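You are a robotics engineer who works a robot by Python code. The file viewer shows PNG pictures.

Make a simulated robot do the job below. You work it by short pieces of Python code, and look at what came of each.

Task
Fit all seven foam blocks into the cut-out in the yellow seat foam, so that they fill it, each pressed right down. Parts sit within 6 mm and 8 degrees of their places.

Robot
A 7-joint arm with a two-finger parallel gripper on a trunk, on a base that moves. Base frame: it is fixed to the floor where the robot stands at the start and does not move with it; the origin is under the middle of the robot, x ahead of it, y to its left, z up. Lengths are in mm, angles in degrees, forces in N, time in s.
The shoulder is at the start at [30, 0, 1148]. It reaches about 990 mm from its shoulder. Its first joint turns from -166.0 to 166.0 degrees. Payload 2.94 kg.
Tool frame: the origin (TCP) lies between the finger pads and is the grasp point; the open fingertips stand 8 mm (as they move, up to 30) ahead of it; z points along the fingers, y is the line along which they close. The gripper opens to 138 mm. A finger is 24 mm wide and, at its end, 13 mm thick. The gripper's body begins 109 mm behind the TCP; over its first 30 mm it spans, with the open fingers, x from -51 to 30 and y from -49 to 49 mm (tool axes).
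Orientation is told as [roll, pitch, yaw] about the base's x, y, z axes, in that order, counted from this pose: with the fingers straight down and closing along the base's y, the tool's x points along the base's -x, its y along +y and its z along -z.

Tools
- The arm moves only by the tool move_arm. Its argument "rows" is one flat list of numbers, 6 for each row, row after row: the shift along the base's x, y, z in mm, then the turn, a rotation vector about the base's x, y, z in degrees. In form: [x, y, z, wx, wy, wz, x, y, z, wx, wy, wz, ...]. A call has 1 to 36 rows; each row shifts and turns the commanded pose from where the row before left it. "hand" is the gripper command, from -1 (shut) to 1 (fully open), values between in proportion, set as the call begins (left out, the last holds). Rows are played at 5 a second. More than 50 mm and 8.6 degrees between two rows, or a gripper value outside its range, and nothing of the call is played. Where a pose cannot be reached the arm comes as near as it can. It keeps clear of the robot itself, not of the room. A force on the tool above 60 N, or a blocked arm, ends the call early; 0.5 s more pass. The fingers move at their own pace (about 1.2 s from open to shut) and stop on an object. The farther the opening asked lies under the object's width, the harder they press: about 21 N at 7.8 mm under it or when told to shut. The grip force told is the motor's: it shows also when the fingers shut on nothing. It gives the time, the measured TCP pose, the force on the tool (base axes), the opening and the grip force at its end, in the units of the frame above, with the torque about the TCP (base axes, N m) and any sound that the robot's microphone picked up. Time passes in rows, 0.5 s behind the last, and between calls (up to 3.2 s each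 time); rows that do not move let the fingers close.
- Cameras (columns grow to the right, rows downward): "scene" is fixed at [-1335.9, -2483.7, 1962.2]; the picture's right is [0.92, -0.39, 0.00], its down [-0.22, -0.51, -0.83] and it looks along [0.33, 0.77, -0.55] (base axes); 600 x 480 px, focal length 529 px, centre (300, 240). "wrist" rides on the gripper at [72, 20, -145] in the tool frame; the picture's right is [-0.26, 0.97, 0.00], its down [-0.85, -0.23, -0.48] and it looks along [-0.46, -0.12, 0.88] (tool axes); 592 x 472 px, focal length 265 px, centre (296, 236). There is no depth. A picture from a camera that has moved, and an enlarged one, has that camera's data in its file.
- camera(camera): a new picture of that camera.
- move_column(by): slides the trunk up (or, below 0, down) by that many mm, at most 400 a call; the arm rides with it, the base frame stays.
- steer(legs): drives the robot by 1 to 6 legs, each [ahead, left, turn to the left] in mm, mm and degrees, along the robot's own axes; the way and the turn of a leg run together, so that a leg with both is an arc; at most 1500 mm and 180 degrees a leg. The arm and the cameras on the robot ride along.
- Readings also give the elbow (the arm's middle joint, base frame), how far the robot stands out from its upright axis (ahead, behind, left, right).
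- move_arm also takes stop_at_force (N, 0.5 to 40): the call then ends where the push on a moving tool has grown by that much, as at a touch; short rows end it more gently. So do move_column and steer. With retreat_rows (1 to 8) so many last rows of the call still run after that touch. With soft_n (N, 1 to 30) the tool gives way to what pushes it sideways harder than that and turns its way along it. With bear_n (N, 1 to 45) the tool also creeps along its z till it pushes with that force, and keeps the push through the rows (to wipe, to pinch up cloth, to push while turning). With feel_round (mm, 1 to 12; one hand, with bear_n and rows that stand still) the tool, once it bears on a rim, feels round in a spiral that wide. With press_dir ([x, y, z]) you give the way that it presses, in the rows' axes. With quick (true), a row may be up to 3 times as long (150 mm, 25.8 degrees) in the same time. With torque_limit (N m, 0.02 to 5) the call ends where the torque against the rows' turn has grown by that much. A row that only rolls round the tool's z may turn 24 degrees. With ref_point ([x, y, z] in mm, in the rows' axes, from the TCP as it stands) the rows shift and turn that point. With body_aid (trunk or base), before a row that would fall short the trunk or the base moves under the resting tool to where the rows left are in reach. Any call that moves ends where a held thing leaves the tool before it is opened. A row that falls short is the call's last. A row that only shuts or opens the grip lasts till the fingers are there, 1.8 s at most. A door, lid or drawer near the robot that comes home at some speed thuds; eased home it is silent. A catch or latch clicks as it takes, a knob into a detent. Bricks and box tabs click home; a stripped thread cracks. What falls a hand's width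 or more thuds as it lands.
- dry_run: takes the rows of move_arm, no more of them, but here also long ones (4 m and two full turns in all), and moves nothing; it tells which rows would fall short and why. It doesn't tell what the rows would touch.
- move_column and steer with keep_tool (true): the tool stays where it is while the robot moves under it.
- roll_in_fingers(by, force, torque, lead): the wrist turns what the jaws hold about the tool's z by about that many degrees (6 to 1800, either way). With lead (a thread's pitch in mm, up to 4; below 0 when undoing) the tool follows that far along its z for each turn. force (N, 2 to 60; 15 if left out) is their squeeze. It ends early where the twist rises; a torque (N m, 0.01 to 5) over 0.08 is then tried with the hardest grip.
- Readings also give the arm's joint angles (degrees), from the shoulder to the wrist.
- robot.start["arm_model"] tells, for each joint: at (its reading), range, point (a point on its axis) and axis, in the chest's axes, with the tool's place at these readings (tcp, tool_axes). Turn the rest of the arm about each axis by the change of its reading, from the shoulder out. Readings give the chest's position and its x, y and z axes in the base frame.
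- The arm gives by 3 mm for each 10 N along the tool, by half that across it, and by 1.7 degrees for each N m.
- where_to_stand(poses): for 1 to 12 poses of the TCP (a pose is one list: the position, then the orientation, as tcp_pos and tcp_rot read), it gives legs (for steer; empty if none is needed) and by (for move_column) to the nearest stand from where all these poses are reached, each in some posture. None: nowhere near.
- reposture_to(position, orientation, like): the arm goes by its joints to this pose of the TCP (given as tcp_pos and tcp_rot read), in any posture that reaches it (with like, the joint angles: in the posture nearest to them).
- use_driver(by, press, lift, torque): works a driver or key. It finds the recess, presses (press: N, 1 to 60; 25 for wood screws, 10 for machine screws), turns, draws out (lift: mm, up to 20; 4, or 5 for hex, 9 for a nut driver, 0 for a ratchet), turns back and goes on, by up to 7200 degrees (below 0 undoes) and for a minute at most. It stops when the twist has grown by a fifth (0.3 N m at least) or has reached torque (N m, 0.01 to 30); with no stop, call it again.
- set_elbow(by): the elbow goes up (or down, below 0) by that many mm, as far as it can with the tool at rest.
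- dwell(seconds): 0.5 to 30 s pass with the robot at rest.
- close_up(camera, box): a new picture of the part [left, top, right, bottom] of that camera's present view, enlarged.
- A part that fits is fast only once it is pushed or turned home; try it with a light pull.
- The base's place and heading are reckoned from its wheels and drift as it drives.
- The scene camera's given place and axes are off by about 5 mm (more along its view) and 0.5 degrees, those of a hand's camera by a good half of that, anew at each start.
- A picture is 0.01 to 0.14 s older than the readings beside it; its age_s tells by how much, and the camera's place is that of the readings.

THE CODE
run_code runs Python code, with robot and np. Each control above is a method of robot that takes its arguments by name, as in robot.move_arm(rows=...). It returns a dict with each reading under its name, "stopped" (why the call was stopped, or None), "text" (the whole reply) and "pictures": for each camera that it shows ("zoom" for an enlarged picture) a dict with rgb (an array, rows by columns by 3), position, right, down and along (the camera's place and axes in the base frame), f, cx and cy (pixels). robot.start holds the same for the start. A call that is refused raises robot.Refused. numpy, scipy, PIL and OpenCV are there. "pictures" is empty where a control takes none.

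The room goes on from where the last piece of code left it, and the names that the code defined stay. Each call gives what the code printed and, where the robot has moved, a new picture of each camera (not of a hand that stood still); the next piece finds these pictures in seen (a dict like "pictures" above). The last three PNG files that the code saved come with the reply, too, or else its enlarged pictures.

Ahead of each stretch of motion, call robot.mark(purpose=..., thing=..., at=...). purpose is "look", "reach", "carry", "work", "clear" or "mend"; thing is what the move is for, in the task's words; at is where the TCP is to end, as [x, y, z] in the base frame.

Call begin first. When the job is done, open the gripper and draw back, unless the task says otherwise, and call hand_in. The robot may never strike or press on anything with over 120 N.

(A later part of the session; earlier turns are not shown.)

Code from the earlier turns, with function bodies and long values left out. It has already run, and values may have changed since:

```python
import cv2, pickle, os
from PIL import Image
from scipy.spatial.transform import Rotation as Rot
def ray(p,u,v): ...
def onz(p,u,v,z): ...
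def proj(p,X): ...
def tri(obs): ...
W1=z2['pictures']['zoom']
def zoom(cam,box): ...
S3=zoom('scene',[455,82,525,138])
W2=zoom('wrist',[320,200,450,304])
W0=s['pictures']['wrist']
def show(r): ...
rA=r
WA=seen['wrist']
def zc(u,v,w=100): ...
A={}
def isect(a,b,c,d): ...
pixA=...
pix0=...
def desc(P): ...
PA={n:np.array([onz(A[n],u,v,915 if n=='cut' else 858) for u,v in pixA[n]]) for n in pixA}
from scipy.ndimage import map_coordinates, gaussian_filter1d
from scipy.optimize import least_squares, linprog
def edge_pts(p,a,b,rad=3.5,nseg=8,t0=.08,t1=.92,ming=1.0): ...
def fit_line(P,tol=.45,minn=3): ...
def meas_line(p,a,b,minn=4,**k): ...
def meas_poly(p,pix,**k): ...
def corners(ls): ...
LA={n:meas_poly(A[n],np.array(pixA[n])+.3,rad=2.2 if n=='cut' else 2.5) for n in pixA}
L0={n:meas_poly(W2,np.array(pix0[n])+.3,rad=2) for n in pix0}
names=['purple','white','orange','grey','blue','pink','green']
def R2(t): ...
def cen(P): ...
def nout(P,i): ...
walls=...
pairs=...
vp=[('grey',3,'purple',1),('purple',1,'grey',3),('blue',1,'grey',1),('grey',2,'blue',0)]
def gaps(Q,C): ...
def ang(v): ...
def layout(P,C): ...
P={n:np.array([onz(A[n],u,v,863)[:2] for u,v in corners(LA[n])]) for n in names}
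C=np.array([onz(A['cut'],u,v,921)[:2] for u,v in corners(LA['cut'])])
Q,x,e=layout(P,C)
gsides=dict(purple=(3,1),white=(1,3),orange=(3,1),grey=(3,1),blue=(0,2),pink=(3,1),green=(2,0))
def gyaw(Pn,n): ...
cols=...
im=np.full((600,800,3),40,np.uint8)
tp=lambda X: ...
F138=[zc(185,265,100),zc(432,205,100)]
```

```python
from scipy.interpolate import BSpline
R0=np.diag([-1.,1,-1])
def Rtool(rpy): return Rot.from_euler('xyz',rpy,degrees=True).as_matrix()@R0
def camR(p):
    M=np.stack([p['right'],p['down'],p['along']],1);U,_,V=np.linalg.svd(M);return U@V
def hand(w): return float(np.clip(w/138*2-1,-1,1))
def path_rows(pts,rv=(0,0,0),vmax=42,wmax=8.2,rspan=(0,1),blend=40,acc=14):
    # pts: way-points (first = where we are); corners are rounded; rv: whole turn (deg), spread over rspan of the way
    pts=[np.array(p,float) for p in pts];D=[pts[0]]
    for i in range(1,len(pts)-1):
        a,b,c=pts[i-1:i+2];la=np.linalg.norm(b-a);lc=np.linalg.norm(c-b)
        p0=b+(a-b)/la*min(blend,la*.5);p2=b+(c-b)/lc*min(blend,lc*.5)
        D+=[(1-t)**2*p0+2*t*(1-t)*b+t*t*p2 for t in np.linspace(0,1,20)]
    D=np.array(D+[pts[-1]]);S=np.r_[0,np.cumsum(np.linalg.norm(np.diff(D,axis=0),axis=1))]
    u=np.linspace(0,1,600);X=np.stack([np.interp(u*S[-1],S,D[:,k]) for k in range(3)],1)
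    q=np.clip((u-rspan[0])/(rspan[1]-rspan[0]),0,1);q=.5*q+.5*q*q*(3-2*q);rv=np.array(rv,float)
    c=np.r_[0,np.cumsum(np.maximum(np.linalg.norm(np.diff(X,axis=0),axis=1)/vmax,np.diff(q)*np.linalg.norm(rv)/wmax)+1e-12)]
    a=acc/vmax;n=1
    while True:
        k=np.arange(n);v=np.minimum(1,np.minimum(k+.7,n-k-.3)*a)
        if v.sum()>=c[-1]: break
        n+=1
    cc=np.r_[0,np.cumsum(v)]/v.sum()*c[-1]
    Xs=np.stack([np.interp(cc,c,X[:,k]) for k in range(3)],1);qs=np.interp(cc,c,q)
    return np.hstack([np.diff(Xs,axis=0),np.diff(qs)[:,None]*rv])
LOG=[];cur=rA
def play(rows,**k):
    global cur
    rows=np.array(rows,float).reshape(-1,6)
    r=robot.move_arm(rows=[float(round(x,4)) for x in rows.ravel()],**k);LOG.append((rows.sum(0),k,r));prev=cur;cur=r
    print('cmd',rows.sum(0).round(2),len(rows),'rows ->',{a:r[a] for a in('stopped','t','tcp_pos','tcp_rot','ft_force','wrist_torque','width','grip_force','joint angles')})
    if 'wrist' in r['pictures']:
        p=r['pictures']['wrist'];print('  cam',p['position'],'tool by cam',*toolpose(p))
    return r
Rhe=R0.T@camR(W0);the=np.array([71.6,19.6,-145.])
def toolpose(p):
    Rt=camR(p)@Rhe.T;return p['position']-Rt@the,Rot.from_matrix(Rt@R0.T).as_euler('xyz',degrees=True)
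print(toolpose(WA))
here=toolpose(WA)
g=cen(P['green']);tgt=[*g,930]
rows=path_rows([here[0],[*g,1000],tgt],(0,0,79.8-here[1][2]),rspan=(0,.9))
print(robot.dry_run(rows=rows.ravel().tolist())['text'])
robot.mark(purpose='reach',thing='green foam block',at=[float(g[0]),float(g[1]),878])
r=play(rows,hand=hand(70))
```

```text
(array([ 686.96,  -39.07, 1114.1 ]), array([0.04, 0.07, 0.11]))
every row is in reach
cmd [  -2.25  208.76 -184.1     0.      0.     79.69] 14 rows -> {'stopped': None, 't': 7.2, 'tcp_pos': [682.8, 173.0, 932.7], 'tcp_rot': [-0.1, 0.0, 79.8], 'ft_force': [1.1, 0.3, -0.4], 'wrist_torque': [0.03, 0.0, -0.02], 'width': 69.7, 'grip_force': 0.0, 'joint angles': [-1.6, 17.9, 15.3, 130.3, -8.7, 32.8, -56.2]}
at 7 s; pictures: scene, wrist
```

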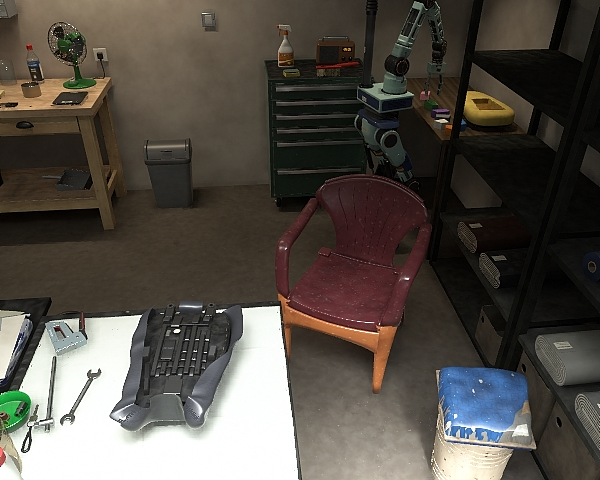

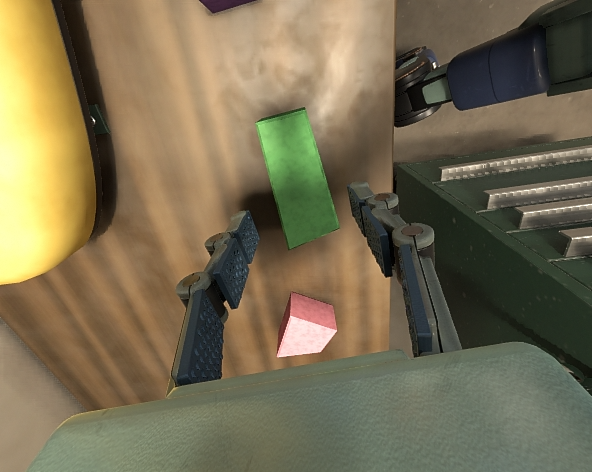

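```python
WB=seen['wrist'];print(WB['position'],toolpose(WB));print(r['text'])
B={}
B['green']=zc(298,178,195);B['pink']=zc(307,325,100);B['gnear']=zc(283,125,100)
F70=[zc(235,240,100),zc(365,210,100)]
print(B['green']['position'])
for n in('green','pink'): print(n,proj(B[n],np.c_[P[n],[863]*4]))
Image.fromarray(np.hstack([B['green']['rgb'],B['pink']['rgb']])).save('a.png');Image.fromarray(B['gnear']['rgb']).save('b.png');Image.fromarray(np.hstack([F70[0]['rgb'],F70[1]['rgb']])).save('fing.png')
```

```text
[ 652.1  103.5 1077.1] (array([683.72, 170.52, 932.03]), array([ 0.06,  0.04, 79.96]))
t: 7.2
tcp_pos: [682.8, 173.0, 932.7]
tcp_rot: [-0.1, 0.0, 79.8]
ft_force: [1.1, 0.3, -0.4]
wrist_torque: [0.03, 0.0, -0.02]
width: 69.7
grip_force: 0.0
joint angles: [-1.6, 17.9, 15.3, 130.3, -8.7, 32.8, -56.2]
elbow: [481.9, 91.2, 1479.8]
joints allow a turn about the tool's z of: [300.0, -170.0]
trunk travel left (down, up): [-368.0, 86.0]
robot x, y, heading: [310.6, 75.4, -0.2]
stands out: [431.0, 283.0, 283.0, 283.0]
chest position: [311.0, 76.1, 1147.3]
chest axes: [[1.0, 0.0006, -0.0001], [-0.0006, 1.0, 0.0], [0.0001, 0.0, 1.0]]
[ 652.1  103.5 1077.1]
green [[305.38  44.47]
 [411.72 401.83]
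 [255.01 469.  ]
 [151.76  84.77]]
pink [[174.29 201.86]
 [451.69 289.77]
 [356.98 413.97]
 [ 94.27 446.38]]
at 7 s; pictures: a.png, b.png, fing.png
```

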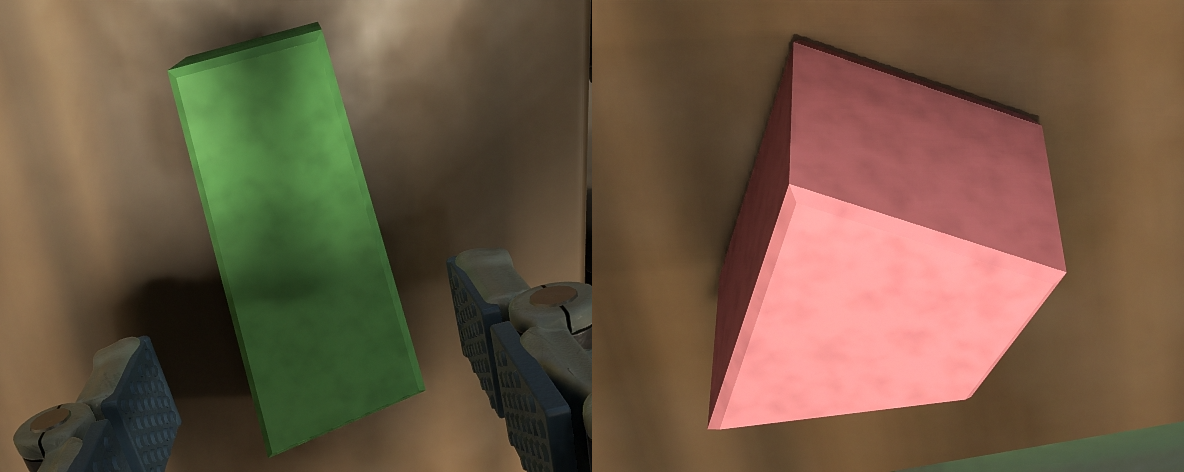

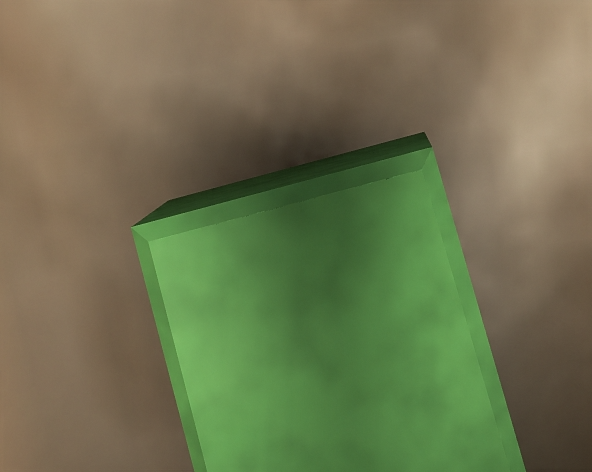

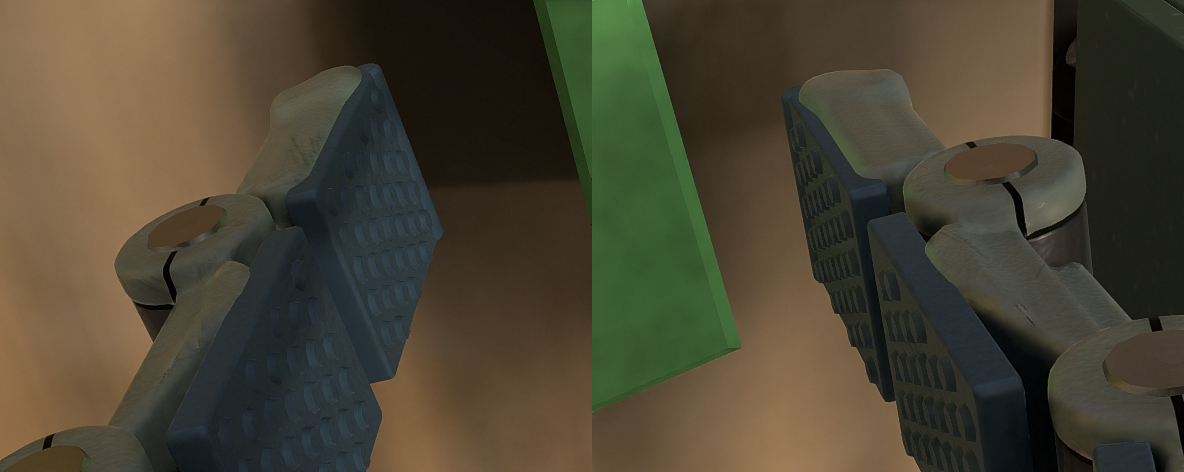

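```python
ST={}   # station -> reported camera pose
OBS=[]  # (station, intrinsics, object, edge, two image points)
def intr(p): return (p['f'],p['cx'],p['cy'])
def add_station(k,p): ST[k]=(camR(p),np.array(p['position'],float))
def add_obs(k,p,obj,ls):
    for i,l in enumerate(ls):
        if l is not None: OBS.append((k,intr(p),obj,i,l))
add_station('0',W0);add_station('A',WA);add_station('B',WB)
for n in L0: add_obs('0',W2,n,L0[n])
for n in LA: add_obs('A',A[n],n,LA[n])
add_obs('B',B['green'],'green',meas_poly(B['green'],[(321,29),(424.5,391),(270,458),(167.5,70)],rad=2.2))
add_obs('B',B['pink'],'pink',meas_poly(B['pink'],[(198,184),(474.5,272),(378,399),(116,430)],rad=2.2))
FING=[(intr(F70[0]),0,1,-1,69.7,(380,66)),(intr(F70[0]),0,-1,-1,69.7,(442,236)),(intr(F70[1]),0,1,1,69.7,(190,96)),(intr(F70[1]),0,-1,1,69.7,(221,278)),
      (intr(F138[0]),1,1,-1,137.9,(355,63)),(intr(F138[0]),1,-1,-1,137.9,(442,232)),(intr(F138[1]),1,1,1,137.9,(165,95)),(intr(F138[1]),1,-1,1,137.9,(179,308))]
OBJ={n:P[n].copy() for n in names};OBJ['cut']=C.copy()
ZG={n:'top' for n in names};ZG['cut']='rim';ZV=dict(top=863.,rim=919.)
HE=np.zeros(6);DS={};FP=np.array([11.,1.,26.,8.])
def rvm(v): return cv2.Rodrigues(np.radians(np.array(v,float)))[0]
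def campose(k,he=None,ds=None):
    he=HE if he is None else he; ds=DS.get(k,np.zeros(6)) if ds is None else ds
    Rc,t=ST[k];return rvm(ds[3:])@Rc@rvm(he[3:]),t+Rc@he[:3]+ds[:3]
def pj(I,Rc,t,X):
    d=(np.array(X,float)-t)@Rc;return np.stack([I[1]+I[0]*d[...,0]/d[...,2],I[2]+I[0]*d[...,1]/d[...,2]],-1)
def lres(I,Rc,t,Xa,Xb,l):
    a=(Xa-t)@Rc;b=(Xb-t)@Rc;n=np.array([a[1]*b[2]-a[2]*b[1],a[2]*b[0]-a[0]*b[2],a[0]*b[1]-a[1]*b[0]])
    return (n[0]*(l[:,0]-I[1])+n[1]*(l[:,1]-I[2])+n[2]*I[0])/np.hypot(n[0],n[1])
def BA(sp=.5,sr=.06,verbose=True):
    global HE,FP
    ks=list(ST);os_=list(OBJ);zs=list(ZV)
    x0=np.r_[HE,FP,np.concatenate([DS.get(k,np.zeros(6)) for k in ks]),np.concatenate([OBJ[o].ravel() for o in os_]),[ZV[z] for z in zs]]
    def un(x):
        i=10;ds={k:x[i+6*j:i+6*j+6] for j,k in enumerate(ks)};i+=6*len(ks)
        ob={o:x[i+8*j:i+8*j+8].reshape(4,2) for j,o in enumerate(os_)};i+=8*len(os_)
        return x[:6],x[6:10],ds,ob,dict(zip(zs,x[i:]))
    def f(x):
        he,fp,ds,ob,zv=un(x);cp={k:campose(k,he,ds[k]) for k in ks};X={o:np.c_[ob[o],[zv[ZG[o]]]*4] for o in ob}
        res=[lres(I,*cp[k],X[o][i],X[o][(i+1)%4],l)/.4 for k,I,o,i,l in OBS]
        Rc=Rhe@rvm(he[3:]);t=the+Rhe@he[:3]
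        res+=[(pj(I,Rc,t,[sx*fp[0],sy*(w/2+fp[1]),fp[2+j]])-uv)/4 for I,j,sx,sy,w,uv in FING]
        res.append(he/[3,3,3,.3,.3,.3]);res.append([(fp[1]-1)/1.,(fp[3]-7.5)/1.])
        res+=[ds[k]/([5,5,sp,sr,sr,.4] if k=='0' else [sp]*3+[sr]*3) for k in ks]
        res.append((x-x0)*1e-3)
        return np.concatenate(res)
    o=least_squares(f,x0,loss='soft_l1',f_scale=2.5,max_nfev=25);HE,FP,ds,ob,zv=un(o.x);DS.update(ds);OBJ.update(ob);ZV.update(zv)
    sd=np.sqrt(np.diag(np.linalg.inv(o.jac.T@o.jac)));e=o.fun[:2*len(OBS)]*.4
    print('HE',HE,'sd',sd[:6],'in tool',Rhe@HE[:3],'FP',FP,'Z',{k:round(v,2) for k,v in ZV.items()},sd[-len(zs):],'rms px %.2f max %.2f'%(e.std(),abs(e).max()))
    if verbose:
        for k in ks: print(' ',k,DS[k])
    return e
e=BA()
print(cen(OBJ['green']),gyaw(OBJ['green'],'green'))
def backz(k,p,u,v,z):
    Rc,t=campose(k);d=Rc@[(u-p['cx'])/p['f'],(v-p['cy'])/p['f'],1];return t+d*(z-t[2])/d[2]
for z in range(818,826): print(z,pj(intr(B['pink']),*campose('B'),np.c_[OBJ['pink'],[z]*4][:2]).ravel())
```

```text
HE [-2.86 -0.78 -0.24  0.07 -0.21 -0.11] sd [0.33 0.54 1.32 0.07 0.09 0.12] in tool [ 1.52 -2.55  0.16] FP [11.78 -0.03 26.86  7.48] Z {'top': np.float64(861.36), 'rim': np.float64(920.39)} [  1.97 512.92] rms px 0.13 max 0.45
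  0 [-0.64 -0.99 -0.44 -0.03  0.01  0.27]
  A [-0.07 -0.06  0.43 -0.04 -0.03  0.04]
  B [ 0.07  0.07  0.01 -0.02  0.06 -0.04]
[682.48 165.9 ] 79.84239389184222
818 [201.46  31.99 448.03 115.75]
819 [201.37  35.1  448.58 118.97]
820 [201.27  38.23 449.13 122.22]
821 [201.18  41.37 449.69 125.47]
822 [201.09  44.52 450.24 128.75]
823 [201.    47.7  450.8  132.04]
824 [200.9   50.89 451.37 135.35]
825 [200.81  54.1  451.94 138.68]
at 7 s; pictures: none, as the robot has not moved
```

```python
X=OBJ['cut']
for dz in (29,30,31,32,33): print(dz,pj(intr(A['cutL']),*campose('A'),[*X[3],ZV['rim']-dz]),pj(intr(A['cutR']),*campose('A'),[*X[2],ZV['rim']-dz]))
def now():
    p=robot.camera(camera='wrist')['pictures']['wrist'];t,a=toolpose(p);print('  tool by cam',t,a);return p,t,a
t,a=toolpose(WB);g=cen(OBJ['green'])
r=play(path_rows([t,[*g,905],[*g,878.5]],vmax=25,acc=10));now()
r=play([[0]*6],hand=hand(37));WC,t,a=now()
Cg=zc(300,222,290)
```

```text
29 [190.8  381.26] [430.23 342.69]
30 [191.56 379.25] [429.89 340.49]
31 [192.31 377.24] [429.56 338.31]
32 [193.07 375.24] [429.23 336.13]
33 [193.82 373.24] [428.9  333.96]
cmd [ -1.24  -4.61 -53.53   0.     0.     0.  ] 5 rows -> {'stopped': None, 't': 8.6, 'tcp_pos': [685.0, 166.0, 878.8], 'tcp_rot': [-0.2, 0.0, 79.7], 'ft_force': [0.4, 0.3, 0.2], 'wrist_torque': [0.01, 0.0, 0.01], 'width': 69.7, 'grip_force': 0.0, 'joint angles': [-3.8, 25.9, 11.9, 131.3, -13.0, 23.7, -53.1]}
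  tool by cam [684.76 165.26 877.15] [-0.04  0.05 79.8 ]
cmd [0. 0. 0. 0. 0. 0.] 1 rows -> {'stopped': None, 't': 9.4, 'tcp_pos': [684.8, 166.0, 878.9], 'tcp_rot': [-0.1, 0.0, 79.7], 'ft_force': [0.7, -0.2, -0.3], 'wrist_torque': [0.01, 0.01, -0.04], 'width': 47.3, 'grip_force': 19.7, 'joint angles': [-3.9, 25.9, 11.9, 131.3, -13.0, 23.8, -53.1]}
  tool by cam [684.51 165.29 877.31] [-0.02  0.07 79.79]
at 9 s; pictures: scene, wrist, 040_zoom.png
```

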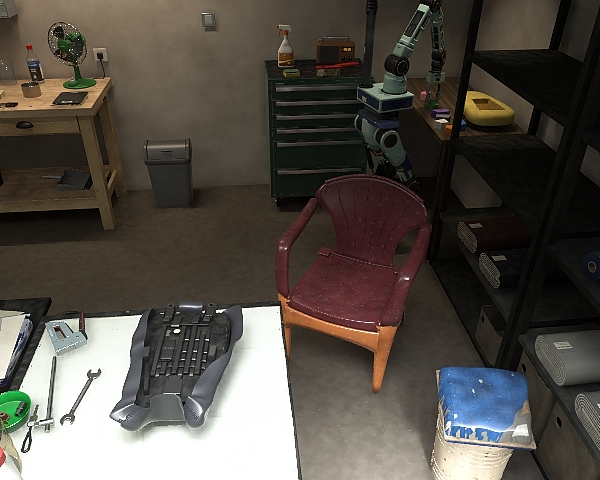

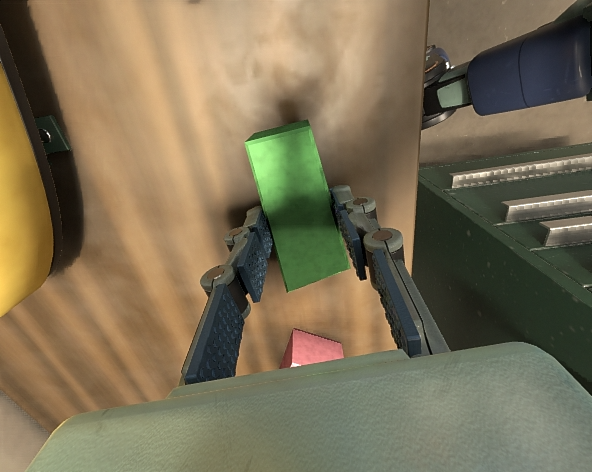

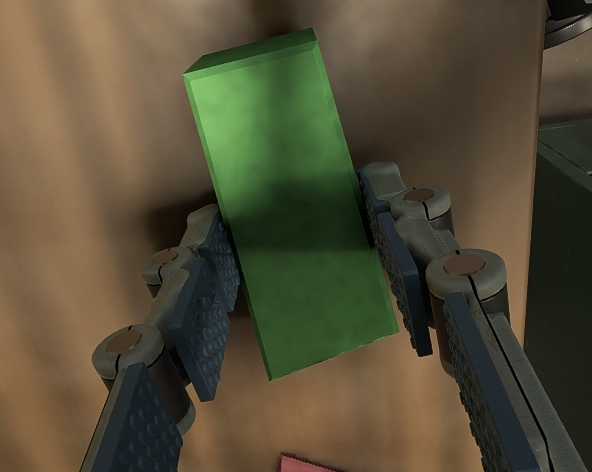

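```python
SH=40.0
def inset(Pn,d):
    ls=[np.array([Pn[i],Pn[(i+1)%4]])-d*nout(Pn,i) for i in range(4)];return corners(ls)
def model(n):
    # block frame: origin at the centroid of the outer top outline, axes as the block lay on the table
    L=OBJ[n]-cen(OBJ[n]);return L,np.c_[L,[0]*4],np.c_[L,[-SH]*4]
def model_edges(n,camb):
    L,T,Bm=model(n);vis=[(camb[:2]-L[i])@nout(L,i) for i in range(4)];E=[]
    for i in range(4):
        j=(i+1)%4;E.append(('t%d'%i,T[i],T[j]))
        if vis[i]>8: E.append(('b%d'%i,Bm[i],Bm[j]))
        if max(vis[i],vis[i-1])>20: E.append(('v%d'%i,T[i],Bm[i]))
    return E
def fit_block(n,pics,Rc,tc,Rb,tb,rads=(9,3,1.6),tilt_sd=3.,z_sd=5.,only=None,draw='fit.png',skip=()):
    x=np.zeros(6)
    def pose(x): return rvm(x[3:])@Rb,tb+x[:3]
    for it,rad in enumerate(rads):
        Rq,tq=pose(x);ob=[]
        for p in pics:
            I=intr(p)
            for nm,a,b in model_edges(n,Rq.T@(tc-tq)):
                if (only and nm[0] not in only) or nm in skip: continue
                ua,ub=pj(I,Rc,tc,[Rq@a+tq,Rq@b+tq])
                if np.linalg.norm(ua-ub)<18: continue
                l=meas_line(p,ua,ub,rad=rad,nseg=10,minn=4)
                if l is not None and abs(np.cross((ub-ua)/np.linalg.norm(ub-ua),(l[1]-l[0])/np.linalg.norm(l[1]-l[0])))<(.1 if it==0 else .04): ob.append((p,I,nm,a,b,l))
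        def f(x):
            Rq,tq=pose(x)
            return np.r_[np.concatenate([lres(I,Rc,tc,Rq@a+tq,Rq@b+tq,l) for p,I,nm,a,b,l in ob])/.3,x/[20,20,z_sd,tilt_sd if it else .1,tilt_sd if it else .1,20]]
        o=least_squares(f,x,loss='soft_l1');x=o.x
    Rq,tq=pose(x);e=o.fun[:-6]*.3
    print(' fit',n,[k[2] for k in ob],'rms %.2f max %.2f'%(np.sqrt(np.mean(e**2)),abs(e).max()),'pos',tq,'rpy',Rot.from_matrix(Rq).as_euler('xyz',degrees=True),'moved',x)
    if draw:
        ims=[]
        for p in pics:
            im=p['rgb'].copy()
            for nm,a,b in model_edges(n,Rq.T@(tc-tq)):
                for s_ in np.linspace(0,1,7):
                    u=pj(intr(p),Rc,tc,Rq@(a+(b-a)*s_)+tq)-.5;cv2.circle(im,(int(u[0]*8),int(u[1]*8)),8,(255,0,0),-1,cv2.LINE_AA,3)
            ims.append(im)
        Image.fromarray(np.hstack(ims)).save(draw)
    return Rq,tq
def coarse(n,p,Rc,tc,Rb,tb,span=5,aspan=7,step=.5):
    # grid search of x, y, yaw on the edge strength of the top outline (outer and inner)
    im=cv2.GaussianBlur(p['rgb'].astype(np.float32),(0,0),1.0)
    G=np.sqrt((cv2.Sobel(im,-1,1,0)**2+cv2.Sobel(im,-1,0,1)**2).sum(2));G=np.sqrt(G)
    L,T,Bm=model(n);Ti=np.c_[inset(L,2.),[2.]*4];ss=np.linspace(.03,.97,16)[:,None]
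    E=[(a,b) for nm,a,b in model_edges(n,Rb.T@(tc-tb)) if nm[0]=='t']+[(Ti[i],Ti[(i+1)%4]) for i in range(4)]
    M=np.vstack([a+(b-a)*ss for a,b in E]);w=np.r_[np.ones(64),np.ones(64)*.5]
    gx=np.arange(-span,span+.01,step);D=np.stack([*np.meshgrid(gx,gx),np.zeros((len(gx),len(gx)))],-1).reshape(-1,1,3);best=None
    for an in np.arange(-aspan,aspan+.01,.5):
        Rq=rvm([0,0,an])@Rb;U=pj(intr(p),Rc,tc,M@Rq.T+tb+D)-.5
        sc=map_coordinates(G,[U[...,1],U[...,0]],order=1)@w;k=sc.argmax()
        if best is None or sc[k]>best[0]: best=(sc[k],Rq,tb+D[k,0])
    return best[1],best[2]
def truecam(p):
    Rc=camR(p);return Rc@rvm(HE[3:]),p['position']+Rc@HE[:3]
def toolRt(p):
    Rt=camR(p)@Rhe.T;return Rt,p['position']-Rt@the
def rigid(Pa,Pb):
    a=Pa-Pa.mean(0);b=Pb-Pb.mean(0);return np.degrees(np.arctan2(np.sum(a[:,0]*b[:,1]-a[:,1]*b[:,0]),np.sum(a*b)))
import warnings;warnings.filterwarnings('ignore')
Rc,tc=truecam(Cg)
Rb,tb=coarse('green',Cg,Rc,tc,np.eye(3),np.r_[cen(OBJ['green']),ZV['top']])
Rb,tb=fit_block('green',[Cg],Rc,tc,Rb,tb,rads=(2.5,2,1.5))
Rt,tt=toolRt(Cg);INH=(Rt.T@Rb,Rt.T@(tb-tt));print(INH[1])
ZV['rim']=917.;OBJ['cut']=np.array([backz('A',A['cut'],u,v,917.)[:2] for u,v in corners(LA['cut'])])
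Q,x,e=layout(OBJ,OBJ['cut']);print(x[-2:],e,cen(Q['green']),rigid(OBJ['green'],Q['green']))
```

```text
fit green ['t0', 't1', 't2', 't3', 'b3'] rms 0.08 max 0.13 pos [685.16 166.03 860.89] rpy [-0.36 -0.86 -0.39] moved [ 0.19  0.13 -0.46 -0.36 -0.85  0.11]
[-0.86 -0.51 16.42]
[1.28 0.67] 0.03770125449879206 [879.87 -57.86] -102.7966397248649
at 9 s; pictures: fit.png
```

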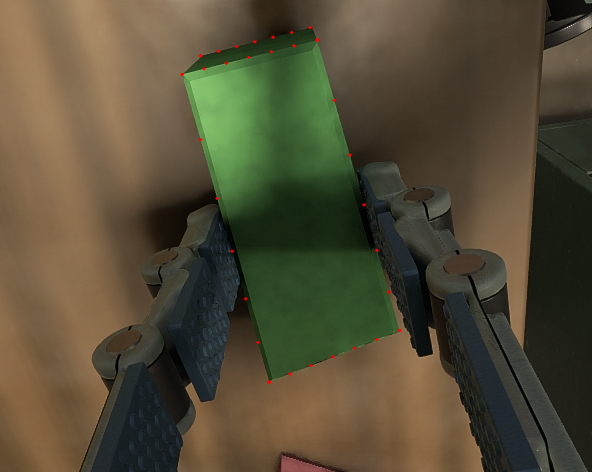

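```python
def tool_for(n,Qn,zb,INH):
    Rb=rvm([0,0,rigid(OBJ[n],Qn)]);Rt=Rb@INH[0].T;return Rt,np.r_[cen(Qn),zb]-Rt@INH[1]
def rv_between(Ra,Rb_): return Rot.from_matrix(Rb_@Ra.T).as_rotvec(degrees=True)
Rg,tg=tool_for('green',Q['green'],917+43+10,INH);rv=rv_between(Rt,Rg);print(tg,rv)
rows=path_rows([tt,[tt[0]+5,tt[1]-10,1005],[tg[0],tg[1],1012],tg],rv,rspan=(.08,.92),blend=60)
print(robot.dry_run(rows=rows.ravel().tolist())['text'])
robot.mark(purpose='carry',thing='green foam block',at=[float(tg[0]),float(tg[1]),float(tg[2]-40)])
r=play(rows);WD,t,a=now()
Dg=zc(300,222,290)
```

```text
[879.14 -57.28 986.43] [   1.03    0.29 -102.4 ]
every row is in reach
cmd [ 194.63 -222.57  109.11    1.03    0.29 -102.4 ] 17 rows -> {'stopped': 'stopped in row 9: the held thing left the tool; the commanded pose is now the measured one', 't': 11.6, 'tcp_pos': [756.6, 78.8, 1008.1], 'tcp_rot': [0.5, -0.3, 26.1], 'ft_force': [0.5, 0.4, 0.0], 'wrist_torque': [-0.03, 0.0, 0.01], 'width': 36.4, 'grip_force': 0.1, 'joint angles': [3.9, 15.7, 4.4, 115.6, -1.0, 48.8, -25.1]}
  tool by cam [ 755.64   79.17 1007.83] [ 0.58 -0.17 26.23]
at 12 s; pictures: scene, wrist, 045_zoom.png
```

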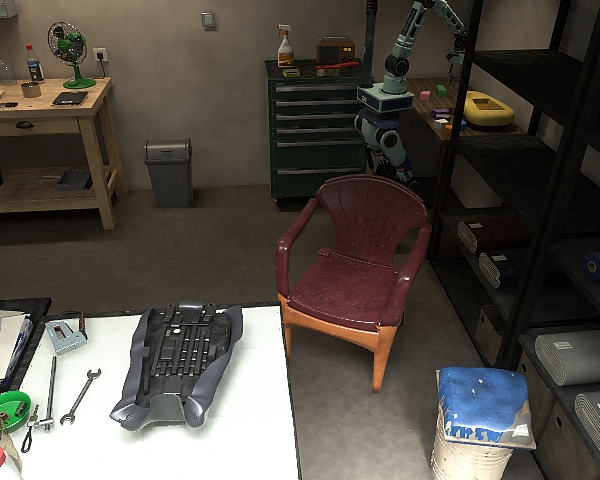

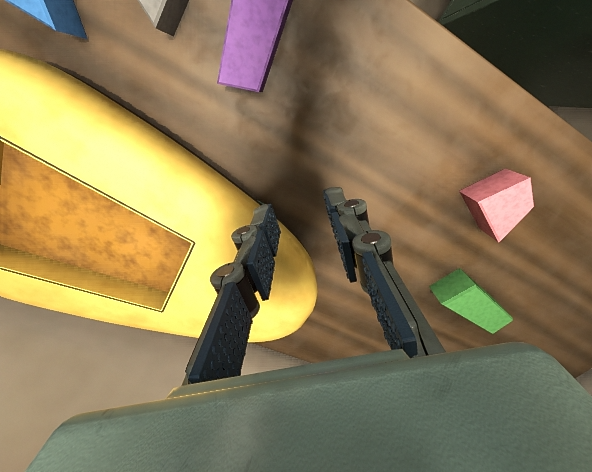

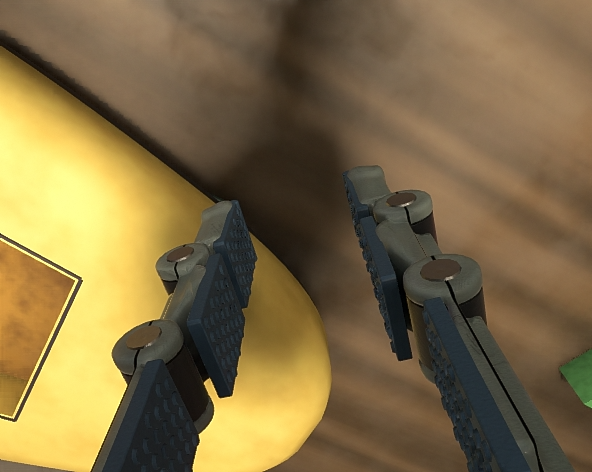

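```python
print(r['text']);print(LOG[-2][2]['text'])
D={}
D['green']=zc(472,301,100);D['pink']=zc(498,205,100);D['cut']=zc(115,228,230);D['purple']=zc(255,50,126);D['cutR']=zc(150,265,130)
S6=zoom('scene',[405,72,475,128])
print(sorted(os.listdir('pics'))[-25:])
Image.fromarray(np.hstack([D['green']['rgb'],D['cut']['rgb']])).save('a.png');Image.fromarray(S6['rgb']).save('b.png')
Image.fromarray(np.vstack([cv2.resize(p['rgb'][140:340,110:490],None,fx=3,fy=3,interpolation=cv2.INTER_CUBIC) for p in (Cg,Dg)])).point(lambda v:255*(v/255)**.6).save('c.png')
```

```text
t: 11.6
tcp_pos: [756.6, 78.8, 1008.1]
tcp_rot: [0.5, -0.3, 26.1]
ft_force: [0.5, 0.4, 0.0]
wrist_torque: [-0.03, 0.0, 0.01]
width: 36.4
grip_force: 0.1
joint angles: [3.9, 15.7, 4.4, 115.6, -1.0, 48.8, -25.1]
elbow: [469.3, 70.6, 1485.4]
joints allow a turn about the tool's z of: [210.0, -200.0]
trunk travel left (down, up): [-368.0, 86.0]
robot x, y, heading: [310.6, 75.4, -0.2]
stands out: [499.0, 283.0, 283.0, 283.0]
chest position: [310.7, 76.2, 1147.3]
chest axes: [[1.0, 0.0006, 0.0002], [-0.0006, 1.0, -0.0001], [-0.0002, 0.0001, 1.0]]
stopped in row 9: the held thing left the tool; the commanded pose is now the measured one
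t: 9.4
tcp_pos: [684.8, 166.0, 878.9]
tcp_rot: [-0.1, 0.0, 79.7]
ft_force: [0.7, -0.2, -0.3]
mean force: [0.08, 0.02, 0.52]
wrist_torque: [0.01, 0.01, -0.04]
width: 47.3
grip_force: 19.7
joint angles: [-3.9, 25.9, 11.9, 131.3, -13.0, 23.8, -53.1]
elbow: [528.6, 93.9, 1456.1]
joints allow a turn about the tool's z of: [300.0, -170.0]
trunk travel left (down, up): [-368.0, 86.0]
robot x, y, heading: [310.6, 75.4, -0.2]
stands out: [426.0, 283.0, 283.0, 283.0]
chest position: [310.9, 76.2, 1147.3]
chest axes: [[1.0, 0.0006, 0.0001], [-0.0006, 1.0, 0.0], [-0.0001, 0.0, 1.0]]
['040_zoom.png', '041_scene.json', '041_scene.png', '041_wrist.json', '041_wrist.png', '044_wrist.json', '044_wrist.png', '045_zoom.json', '045_zoom.png', '046_scene.json', '046_scene.png', '046_wrist.json', '046_wrist.png', '047_zoom.json', '047_zoom.png', '048_zoom.json', '048_zoom.png', '049_zoom.json', '049_zoom.png', '050_zoom.json', '050_zoom.png', '051_zoom.json', '051_zoom.png', '052_zoom.json', '052_zoom.png']
at 12 s; pictures: a.png, b.png, c.png
```

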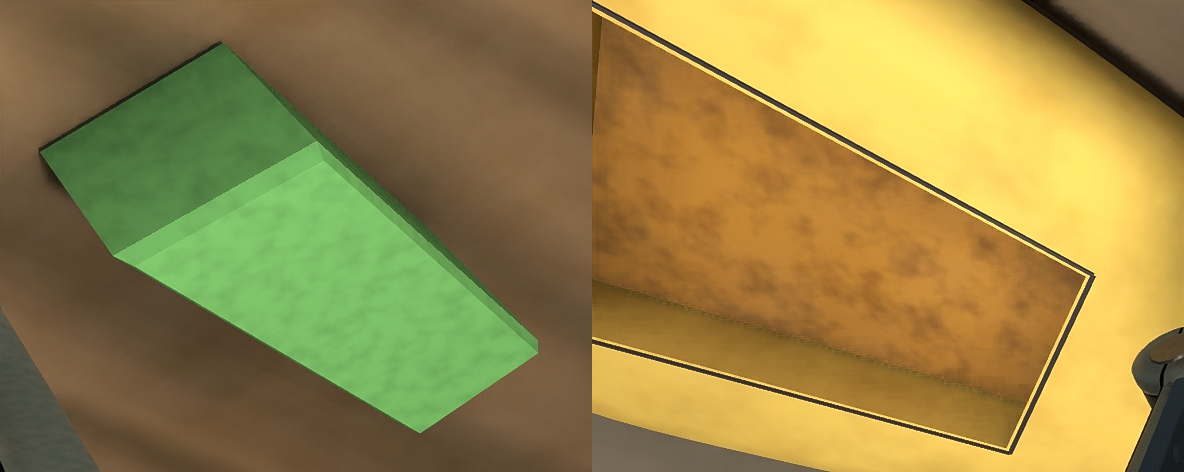

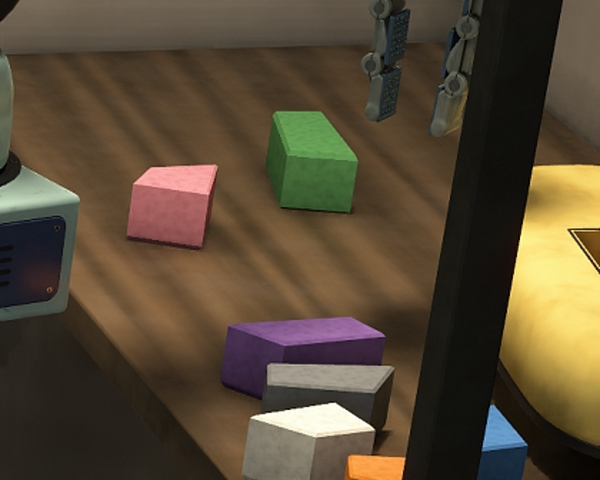

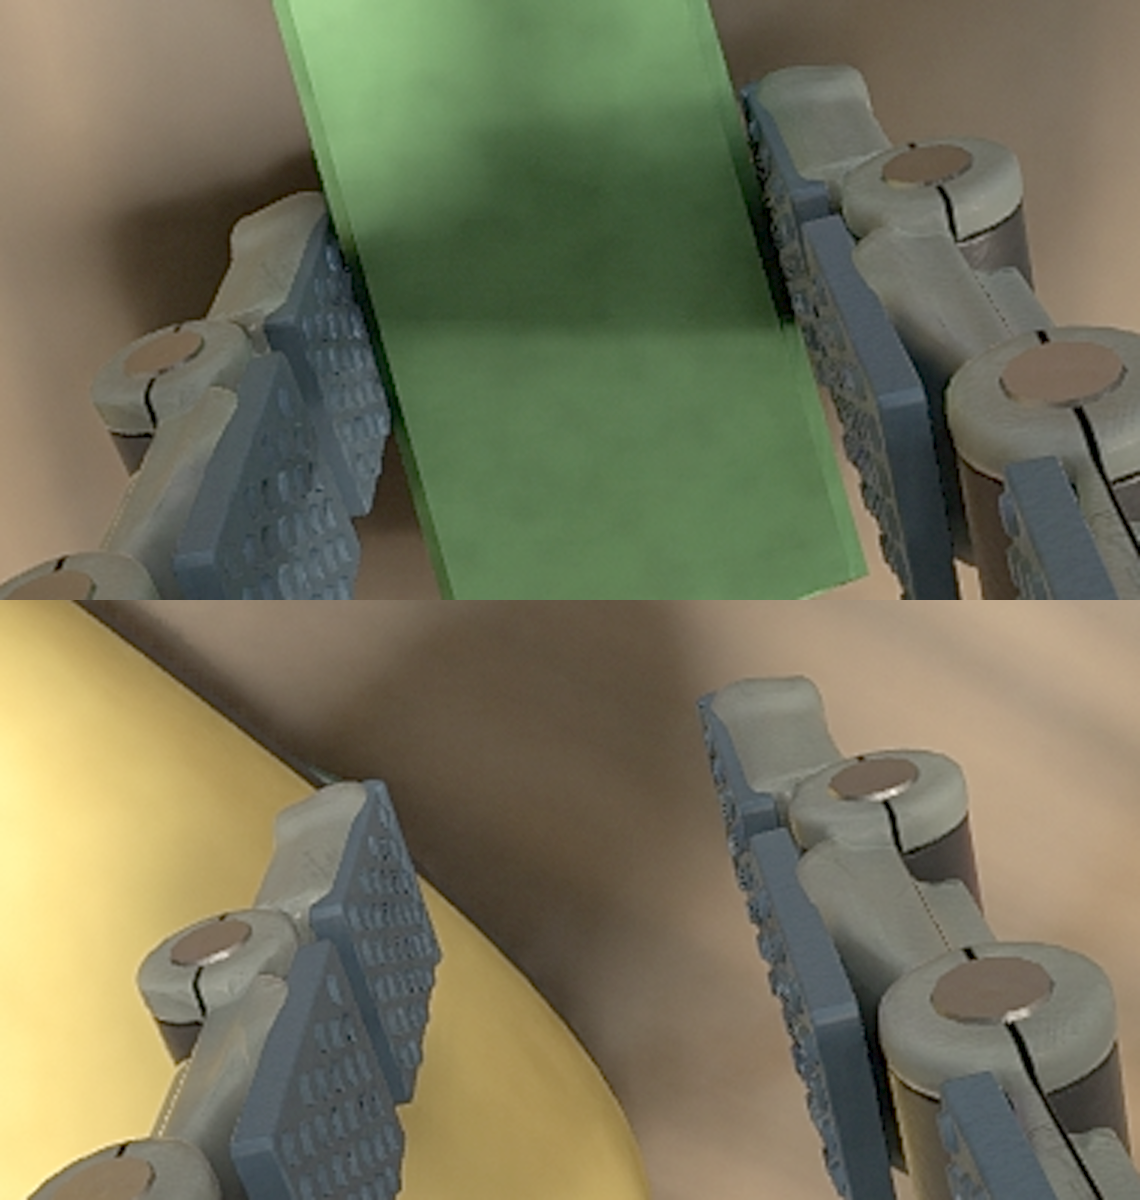

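```python
add_station('D',WD)
gp=[(113,255),(319,140),(538,339),(420,431)]
for z in (860,861.4,863):
    G=np.array([backz('D',D['green'],u,v,z) for u,v in gp]);print(G[:,:2].tolist(),desc(G))
print(desc(OBJ['green']))
Gi=np.array([backz('D',D['green'],u,v,863.4) for u,v in [(131,266),(324,160),(538,353),(420,433)]]);print('inner',desc(Gi),desc(inset(OBJ['green'],2)))
def auto_obs(k,p,obj,rad=4,edges=range(4),**kw):
    X=np.c_[OBJ[obj],[ZV[ZG[obj]]]*4];U=pj(intr(p),*campose(k),X);ls=[]
    for i in range(4):
        l=meas_line(p,U[i],U[(i+1)%4],rad=rad,nseg=14,**kw) if i in edges else None
        if l is not None: print('   ',obj,i,lres(intr(p),*campose(k),X[i],X[(i+1)%4],l))
        ls.append(l)
    return ls
lp=auto_obs('D',D['pink'],'pink',rad=6);lq=auto_obs('D',D['purple'],'purple',rad=6);lc=auto_obs('D',D['cut'],'cut',rad=2)
print(pj(intr(D['cutR']),*campose('D'),np.c_[OBJ['cut'],[917]*4]))
Image.fromarray(np.hstack([D['pink']['rgb'],D['purple']['rgb']])).save('a.png');Image.fromarray(D['cutR']['rgb']).save('b.png')
Image.fromarray(D['green']['rgb']).resize((1184,944),Image.BICUBIC).save('c.png')
```

```text
[[908.8705359032468, 322.94242354044513], [866.2687660986949, 355.0348534777215], [915.2231765278691, 443.49543219470985], [951.5643362925739, 431.63381171901665]] ('L', array([ 53.3, 101.1,  38.2, 116.8]), 'ang', array([ 74.5,  98. , 100.9,  86.6]), 'area', -4898)
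[[907.7887129183841, 321.68742204264566], [865.3907729702084, 353.62630447673394], [914.1109590821173, 441.6636400482479], [950.2782431273538, 429.8587719659186]] ('L', array([ 53.1, 100.6,  38. , 116.2]), 'ang', array([ 74.5,  98. , 100.9,  86.6]), 'area', -4851)
[[906.5523437928267, 320.2531346165891], [864.3873522519384, 352.0165341898909], [912.8398534298296, 439.57016330943407], [948.8084223671024, 427.83015510523524]] ('L', array([ 52.8, 100.1,  37.8, 115.6]), 'ang', array([ 74.5,  98. , 100.9,  86.6]), 'area', -4798)
('L', array([103.2,  53.4, 114.9,  39.3]), 'ang', array([95.1, 98. , 75.1, 91.8]), 'area', -4982)
inner ('L', array([ 49.5,  98.3,  35.1, 109.6]), 'ang', array([74.3, 98.3, 95.2, 92.1]), 'area', -4329) ('L', array([ 99.6,  49. , 110.4,  35.5]), 'ang', array([95.1, 98. , 75.1, 91.8]), 'area', -4377)
    pink 0 [-1.52 -2.25]
    pink 1 [1.74 2.03]
    pink 2 [3.73 2.93]
    pink 3 [-0.   0.7]
    purple 1 [-1.36 -1.14]
    purple 2 [1.56 1.82]
    purple 3 [0.32 0.59]
    cut 0 [-0.54 -1.07]
    cut 2 [-1.52 -2.06]
[[-500.92 -399.3 ]
 [ 489.1   137.64]
 [ 349.38  438.42]
 [-518.2   198.64]]
at 12 s; pictures: a.png, b.png, c.png
```

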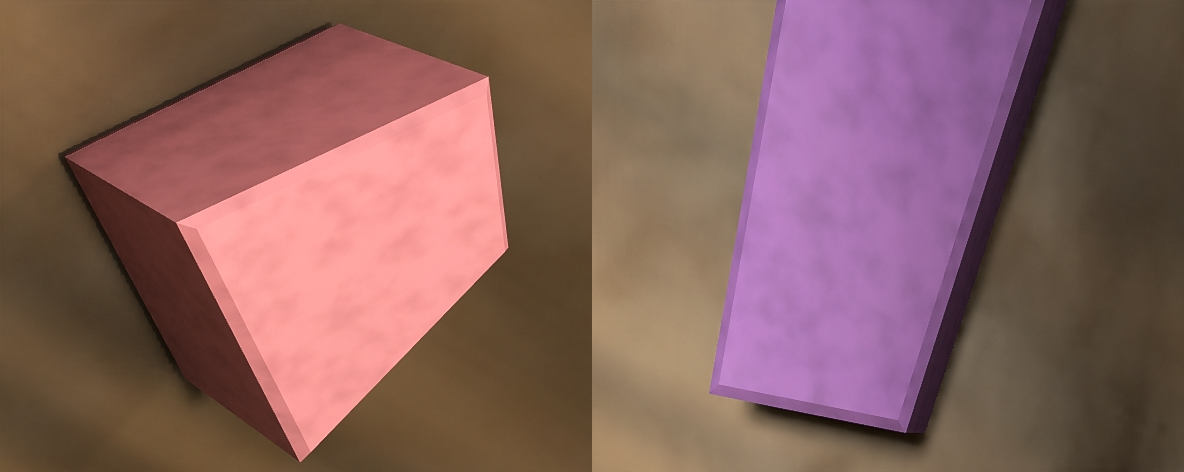

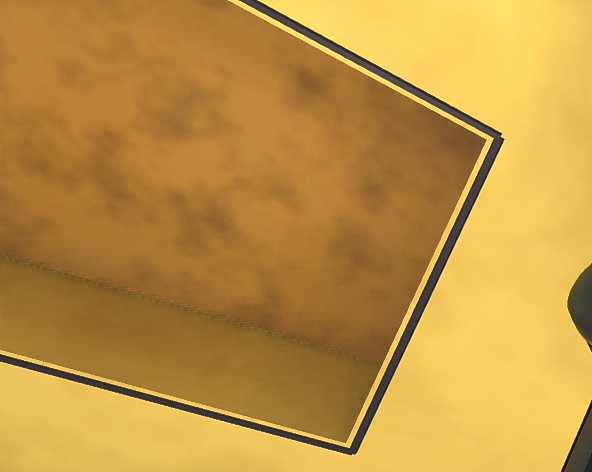

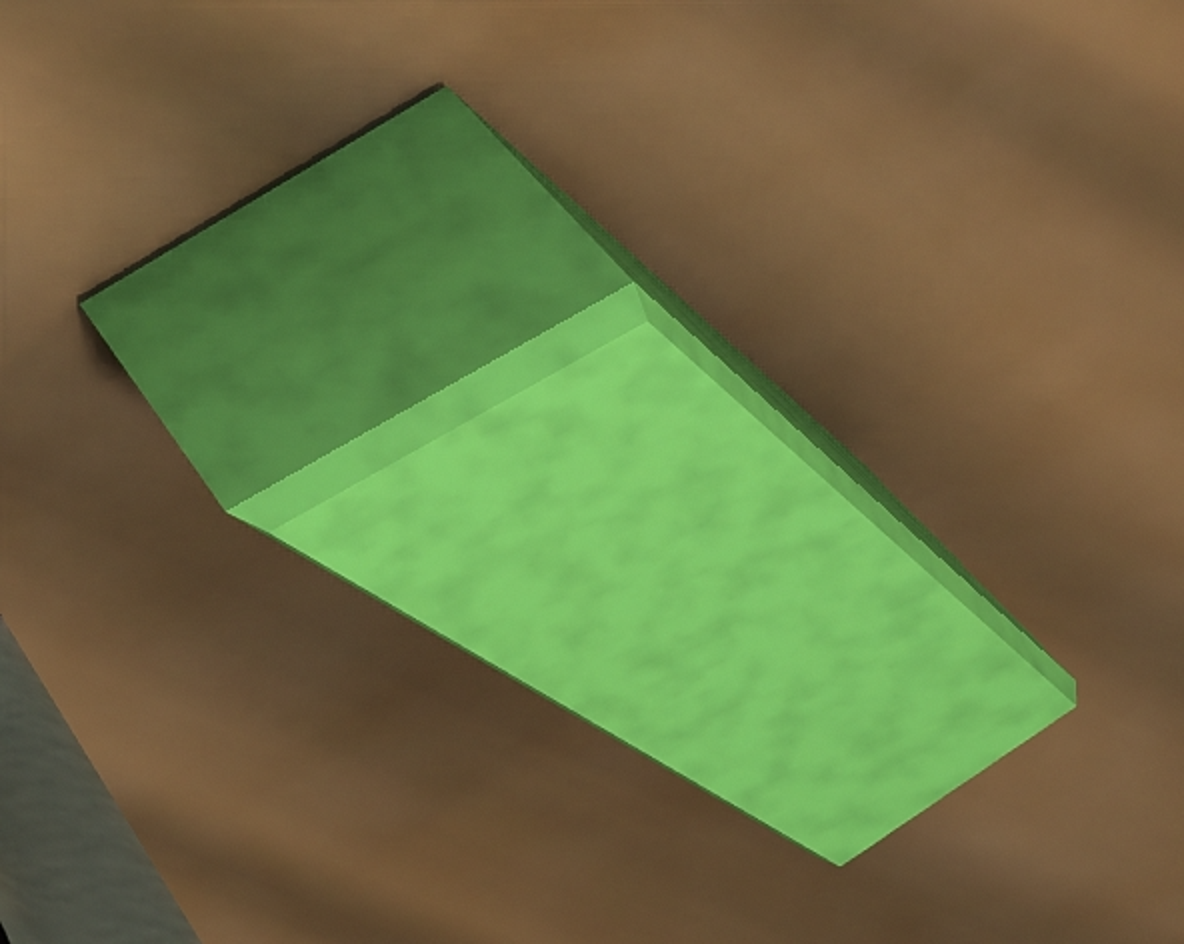

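```python
add_obs('D',D['pink'],'pink',[lp[0],None,None,lp[3]]);add_obs('D',D['purple'],'purple',lq)
lc2=[meas_line(D['cutR'],(228,0),(486,140),rad=2),meas_line(D['cutR'],(486,140),(346,441),rad=2),meas_line(D['cutR'],(346,441),(0,349),rad=2),None]
print(lc2)
add_obs('D',D['cutR'],'cut',lc2);add_obs('D',D['cut'],'cut',lc)
e=BA()
Q,x,e=layout(OBJ,OBJ['cut']);print(x[-2:],e)
def tool_on(p,u,v,ax,val):
    Rc=Rhe@rvm(HE[3:]);t=the+Rhe@HE[:3];d=Rc@[(u-p['cx'])/p['f'],(v-p['cy'])/p['f'],1];return t+d*(val-t[ax])/d[ax]
for nm,p,pts in [('Cg',Cg,[(333,195),(288,340),(742,92),(797,215)]),('Dg',Dg,[(382,184),(337,328),(698,95),(745,218)])]:
    print(nm,[tool_on(p,110+u/3,140+v/3,0,11.8) for u,v in pts])
F36=[zc(255,250,130),zc(352,232,130)]
Image.fromarray(np.hstack([F36[0]['rgb'],F36[1]['rgb']])).point(lambda v:255*(v/255)**.6).save('fing.png')
S7=zoom('scene',[400,10,500,90]);Image.fromarray(S7['rgb']).point(lambda v:255*(v/255)**.7).save('b.png')
```

```text
[array([[262.1 ,  18.7 ],
       [452.1 , 120.92]]), array([[468.05, 180.16],
       [365.25, 401.44]]), array([[299.63, 430.79],
       [ 45.6 , 362.09]]), None]
HE [-3.29 -0.78 -0.34  0.06 -0.08 -0.15] sd [0.32 0.53 1.31 0.07 0.09 0.11] in tool [ 1.69 -2.95  0.07] FP [11.79 -0.01 26.84  7.47] Z {'top': np.float64(861.46), 'rim': np.float64(918.86)} [1.91 1.87] rms px 0.41 max 2.54
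  0 [-0.36 -1.92 -0.48 -0.04  0.02  0.27]
  A [-0.29  0.48  0.63 -0.15 -0.06  0.03]
  B [-0.15  0.18 -0.   -0.02  0.05 -0.04]
  D [ 0.46 -0.7  -0.11  0.1   0.05  0.02]
[1.02 0.72] 0.05606752605202626
Cg [array([ 11.8 , -24.31,  28.39]), array([ 11.8 , -24.54,  -7.97]), array([11.8 , 23.41, 27.81]), array([11.8 , 24.49, -7.94])]
Dg [array([ 11.8 , -18.37,  27.88]), array([ 11.8 , -19.64,  -7.98]), array([11.8 , 18.67, 30.47]), array([11.8 , 19.91, -5.8 ])]
at 12 s; pictures: fing.png, b.png
```

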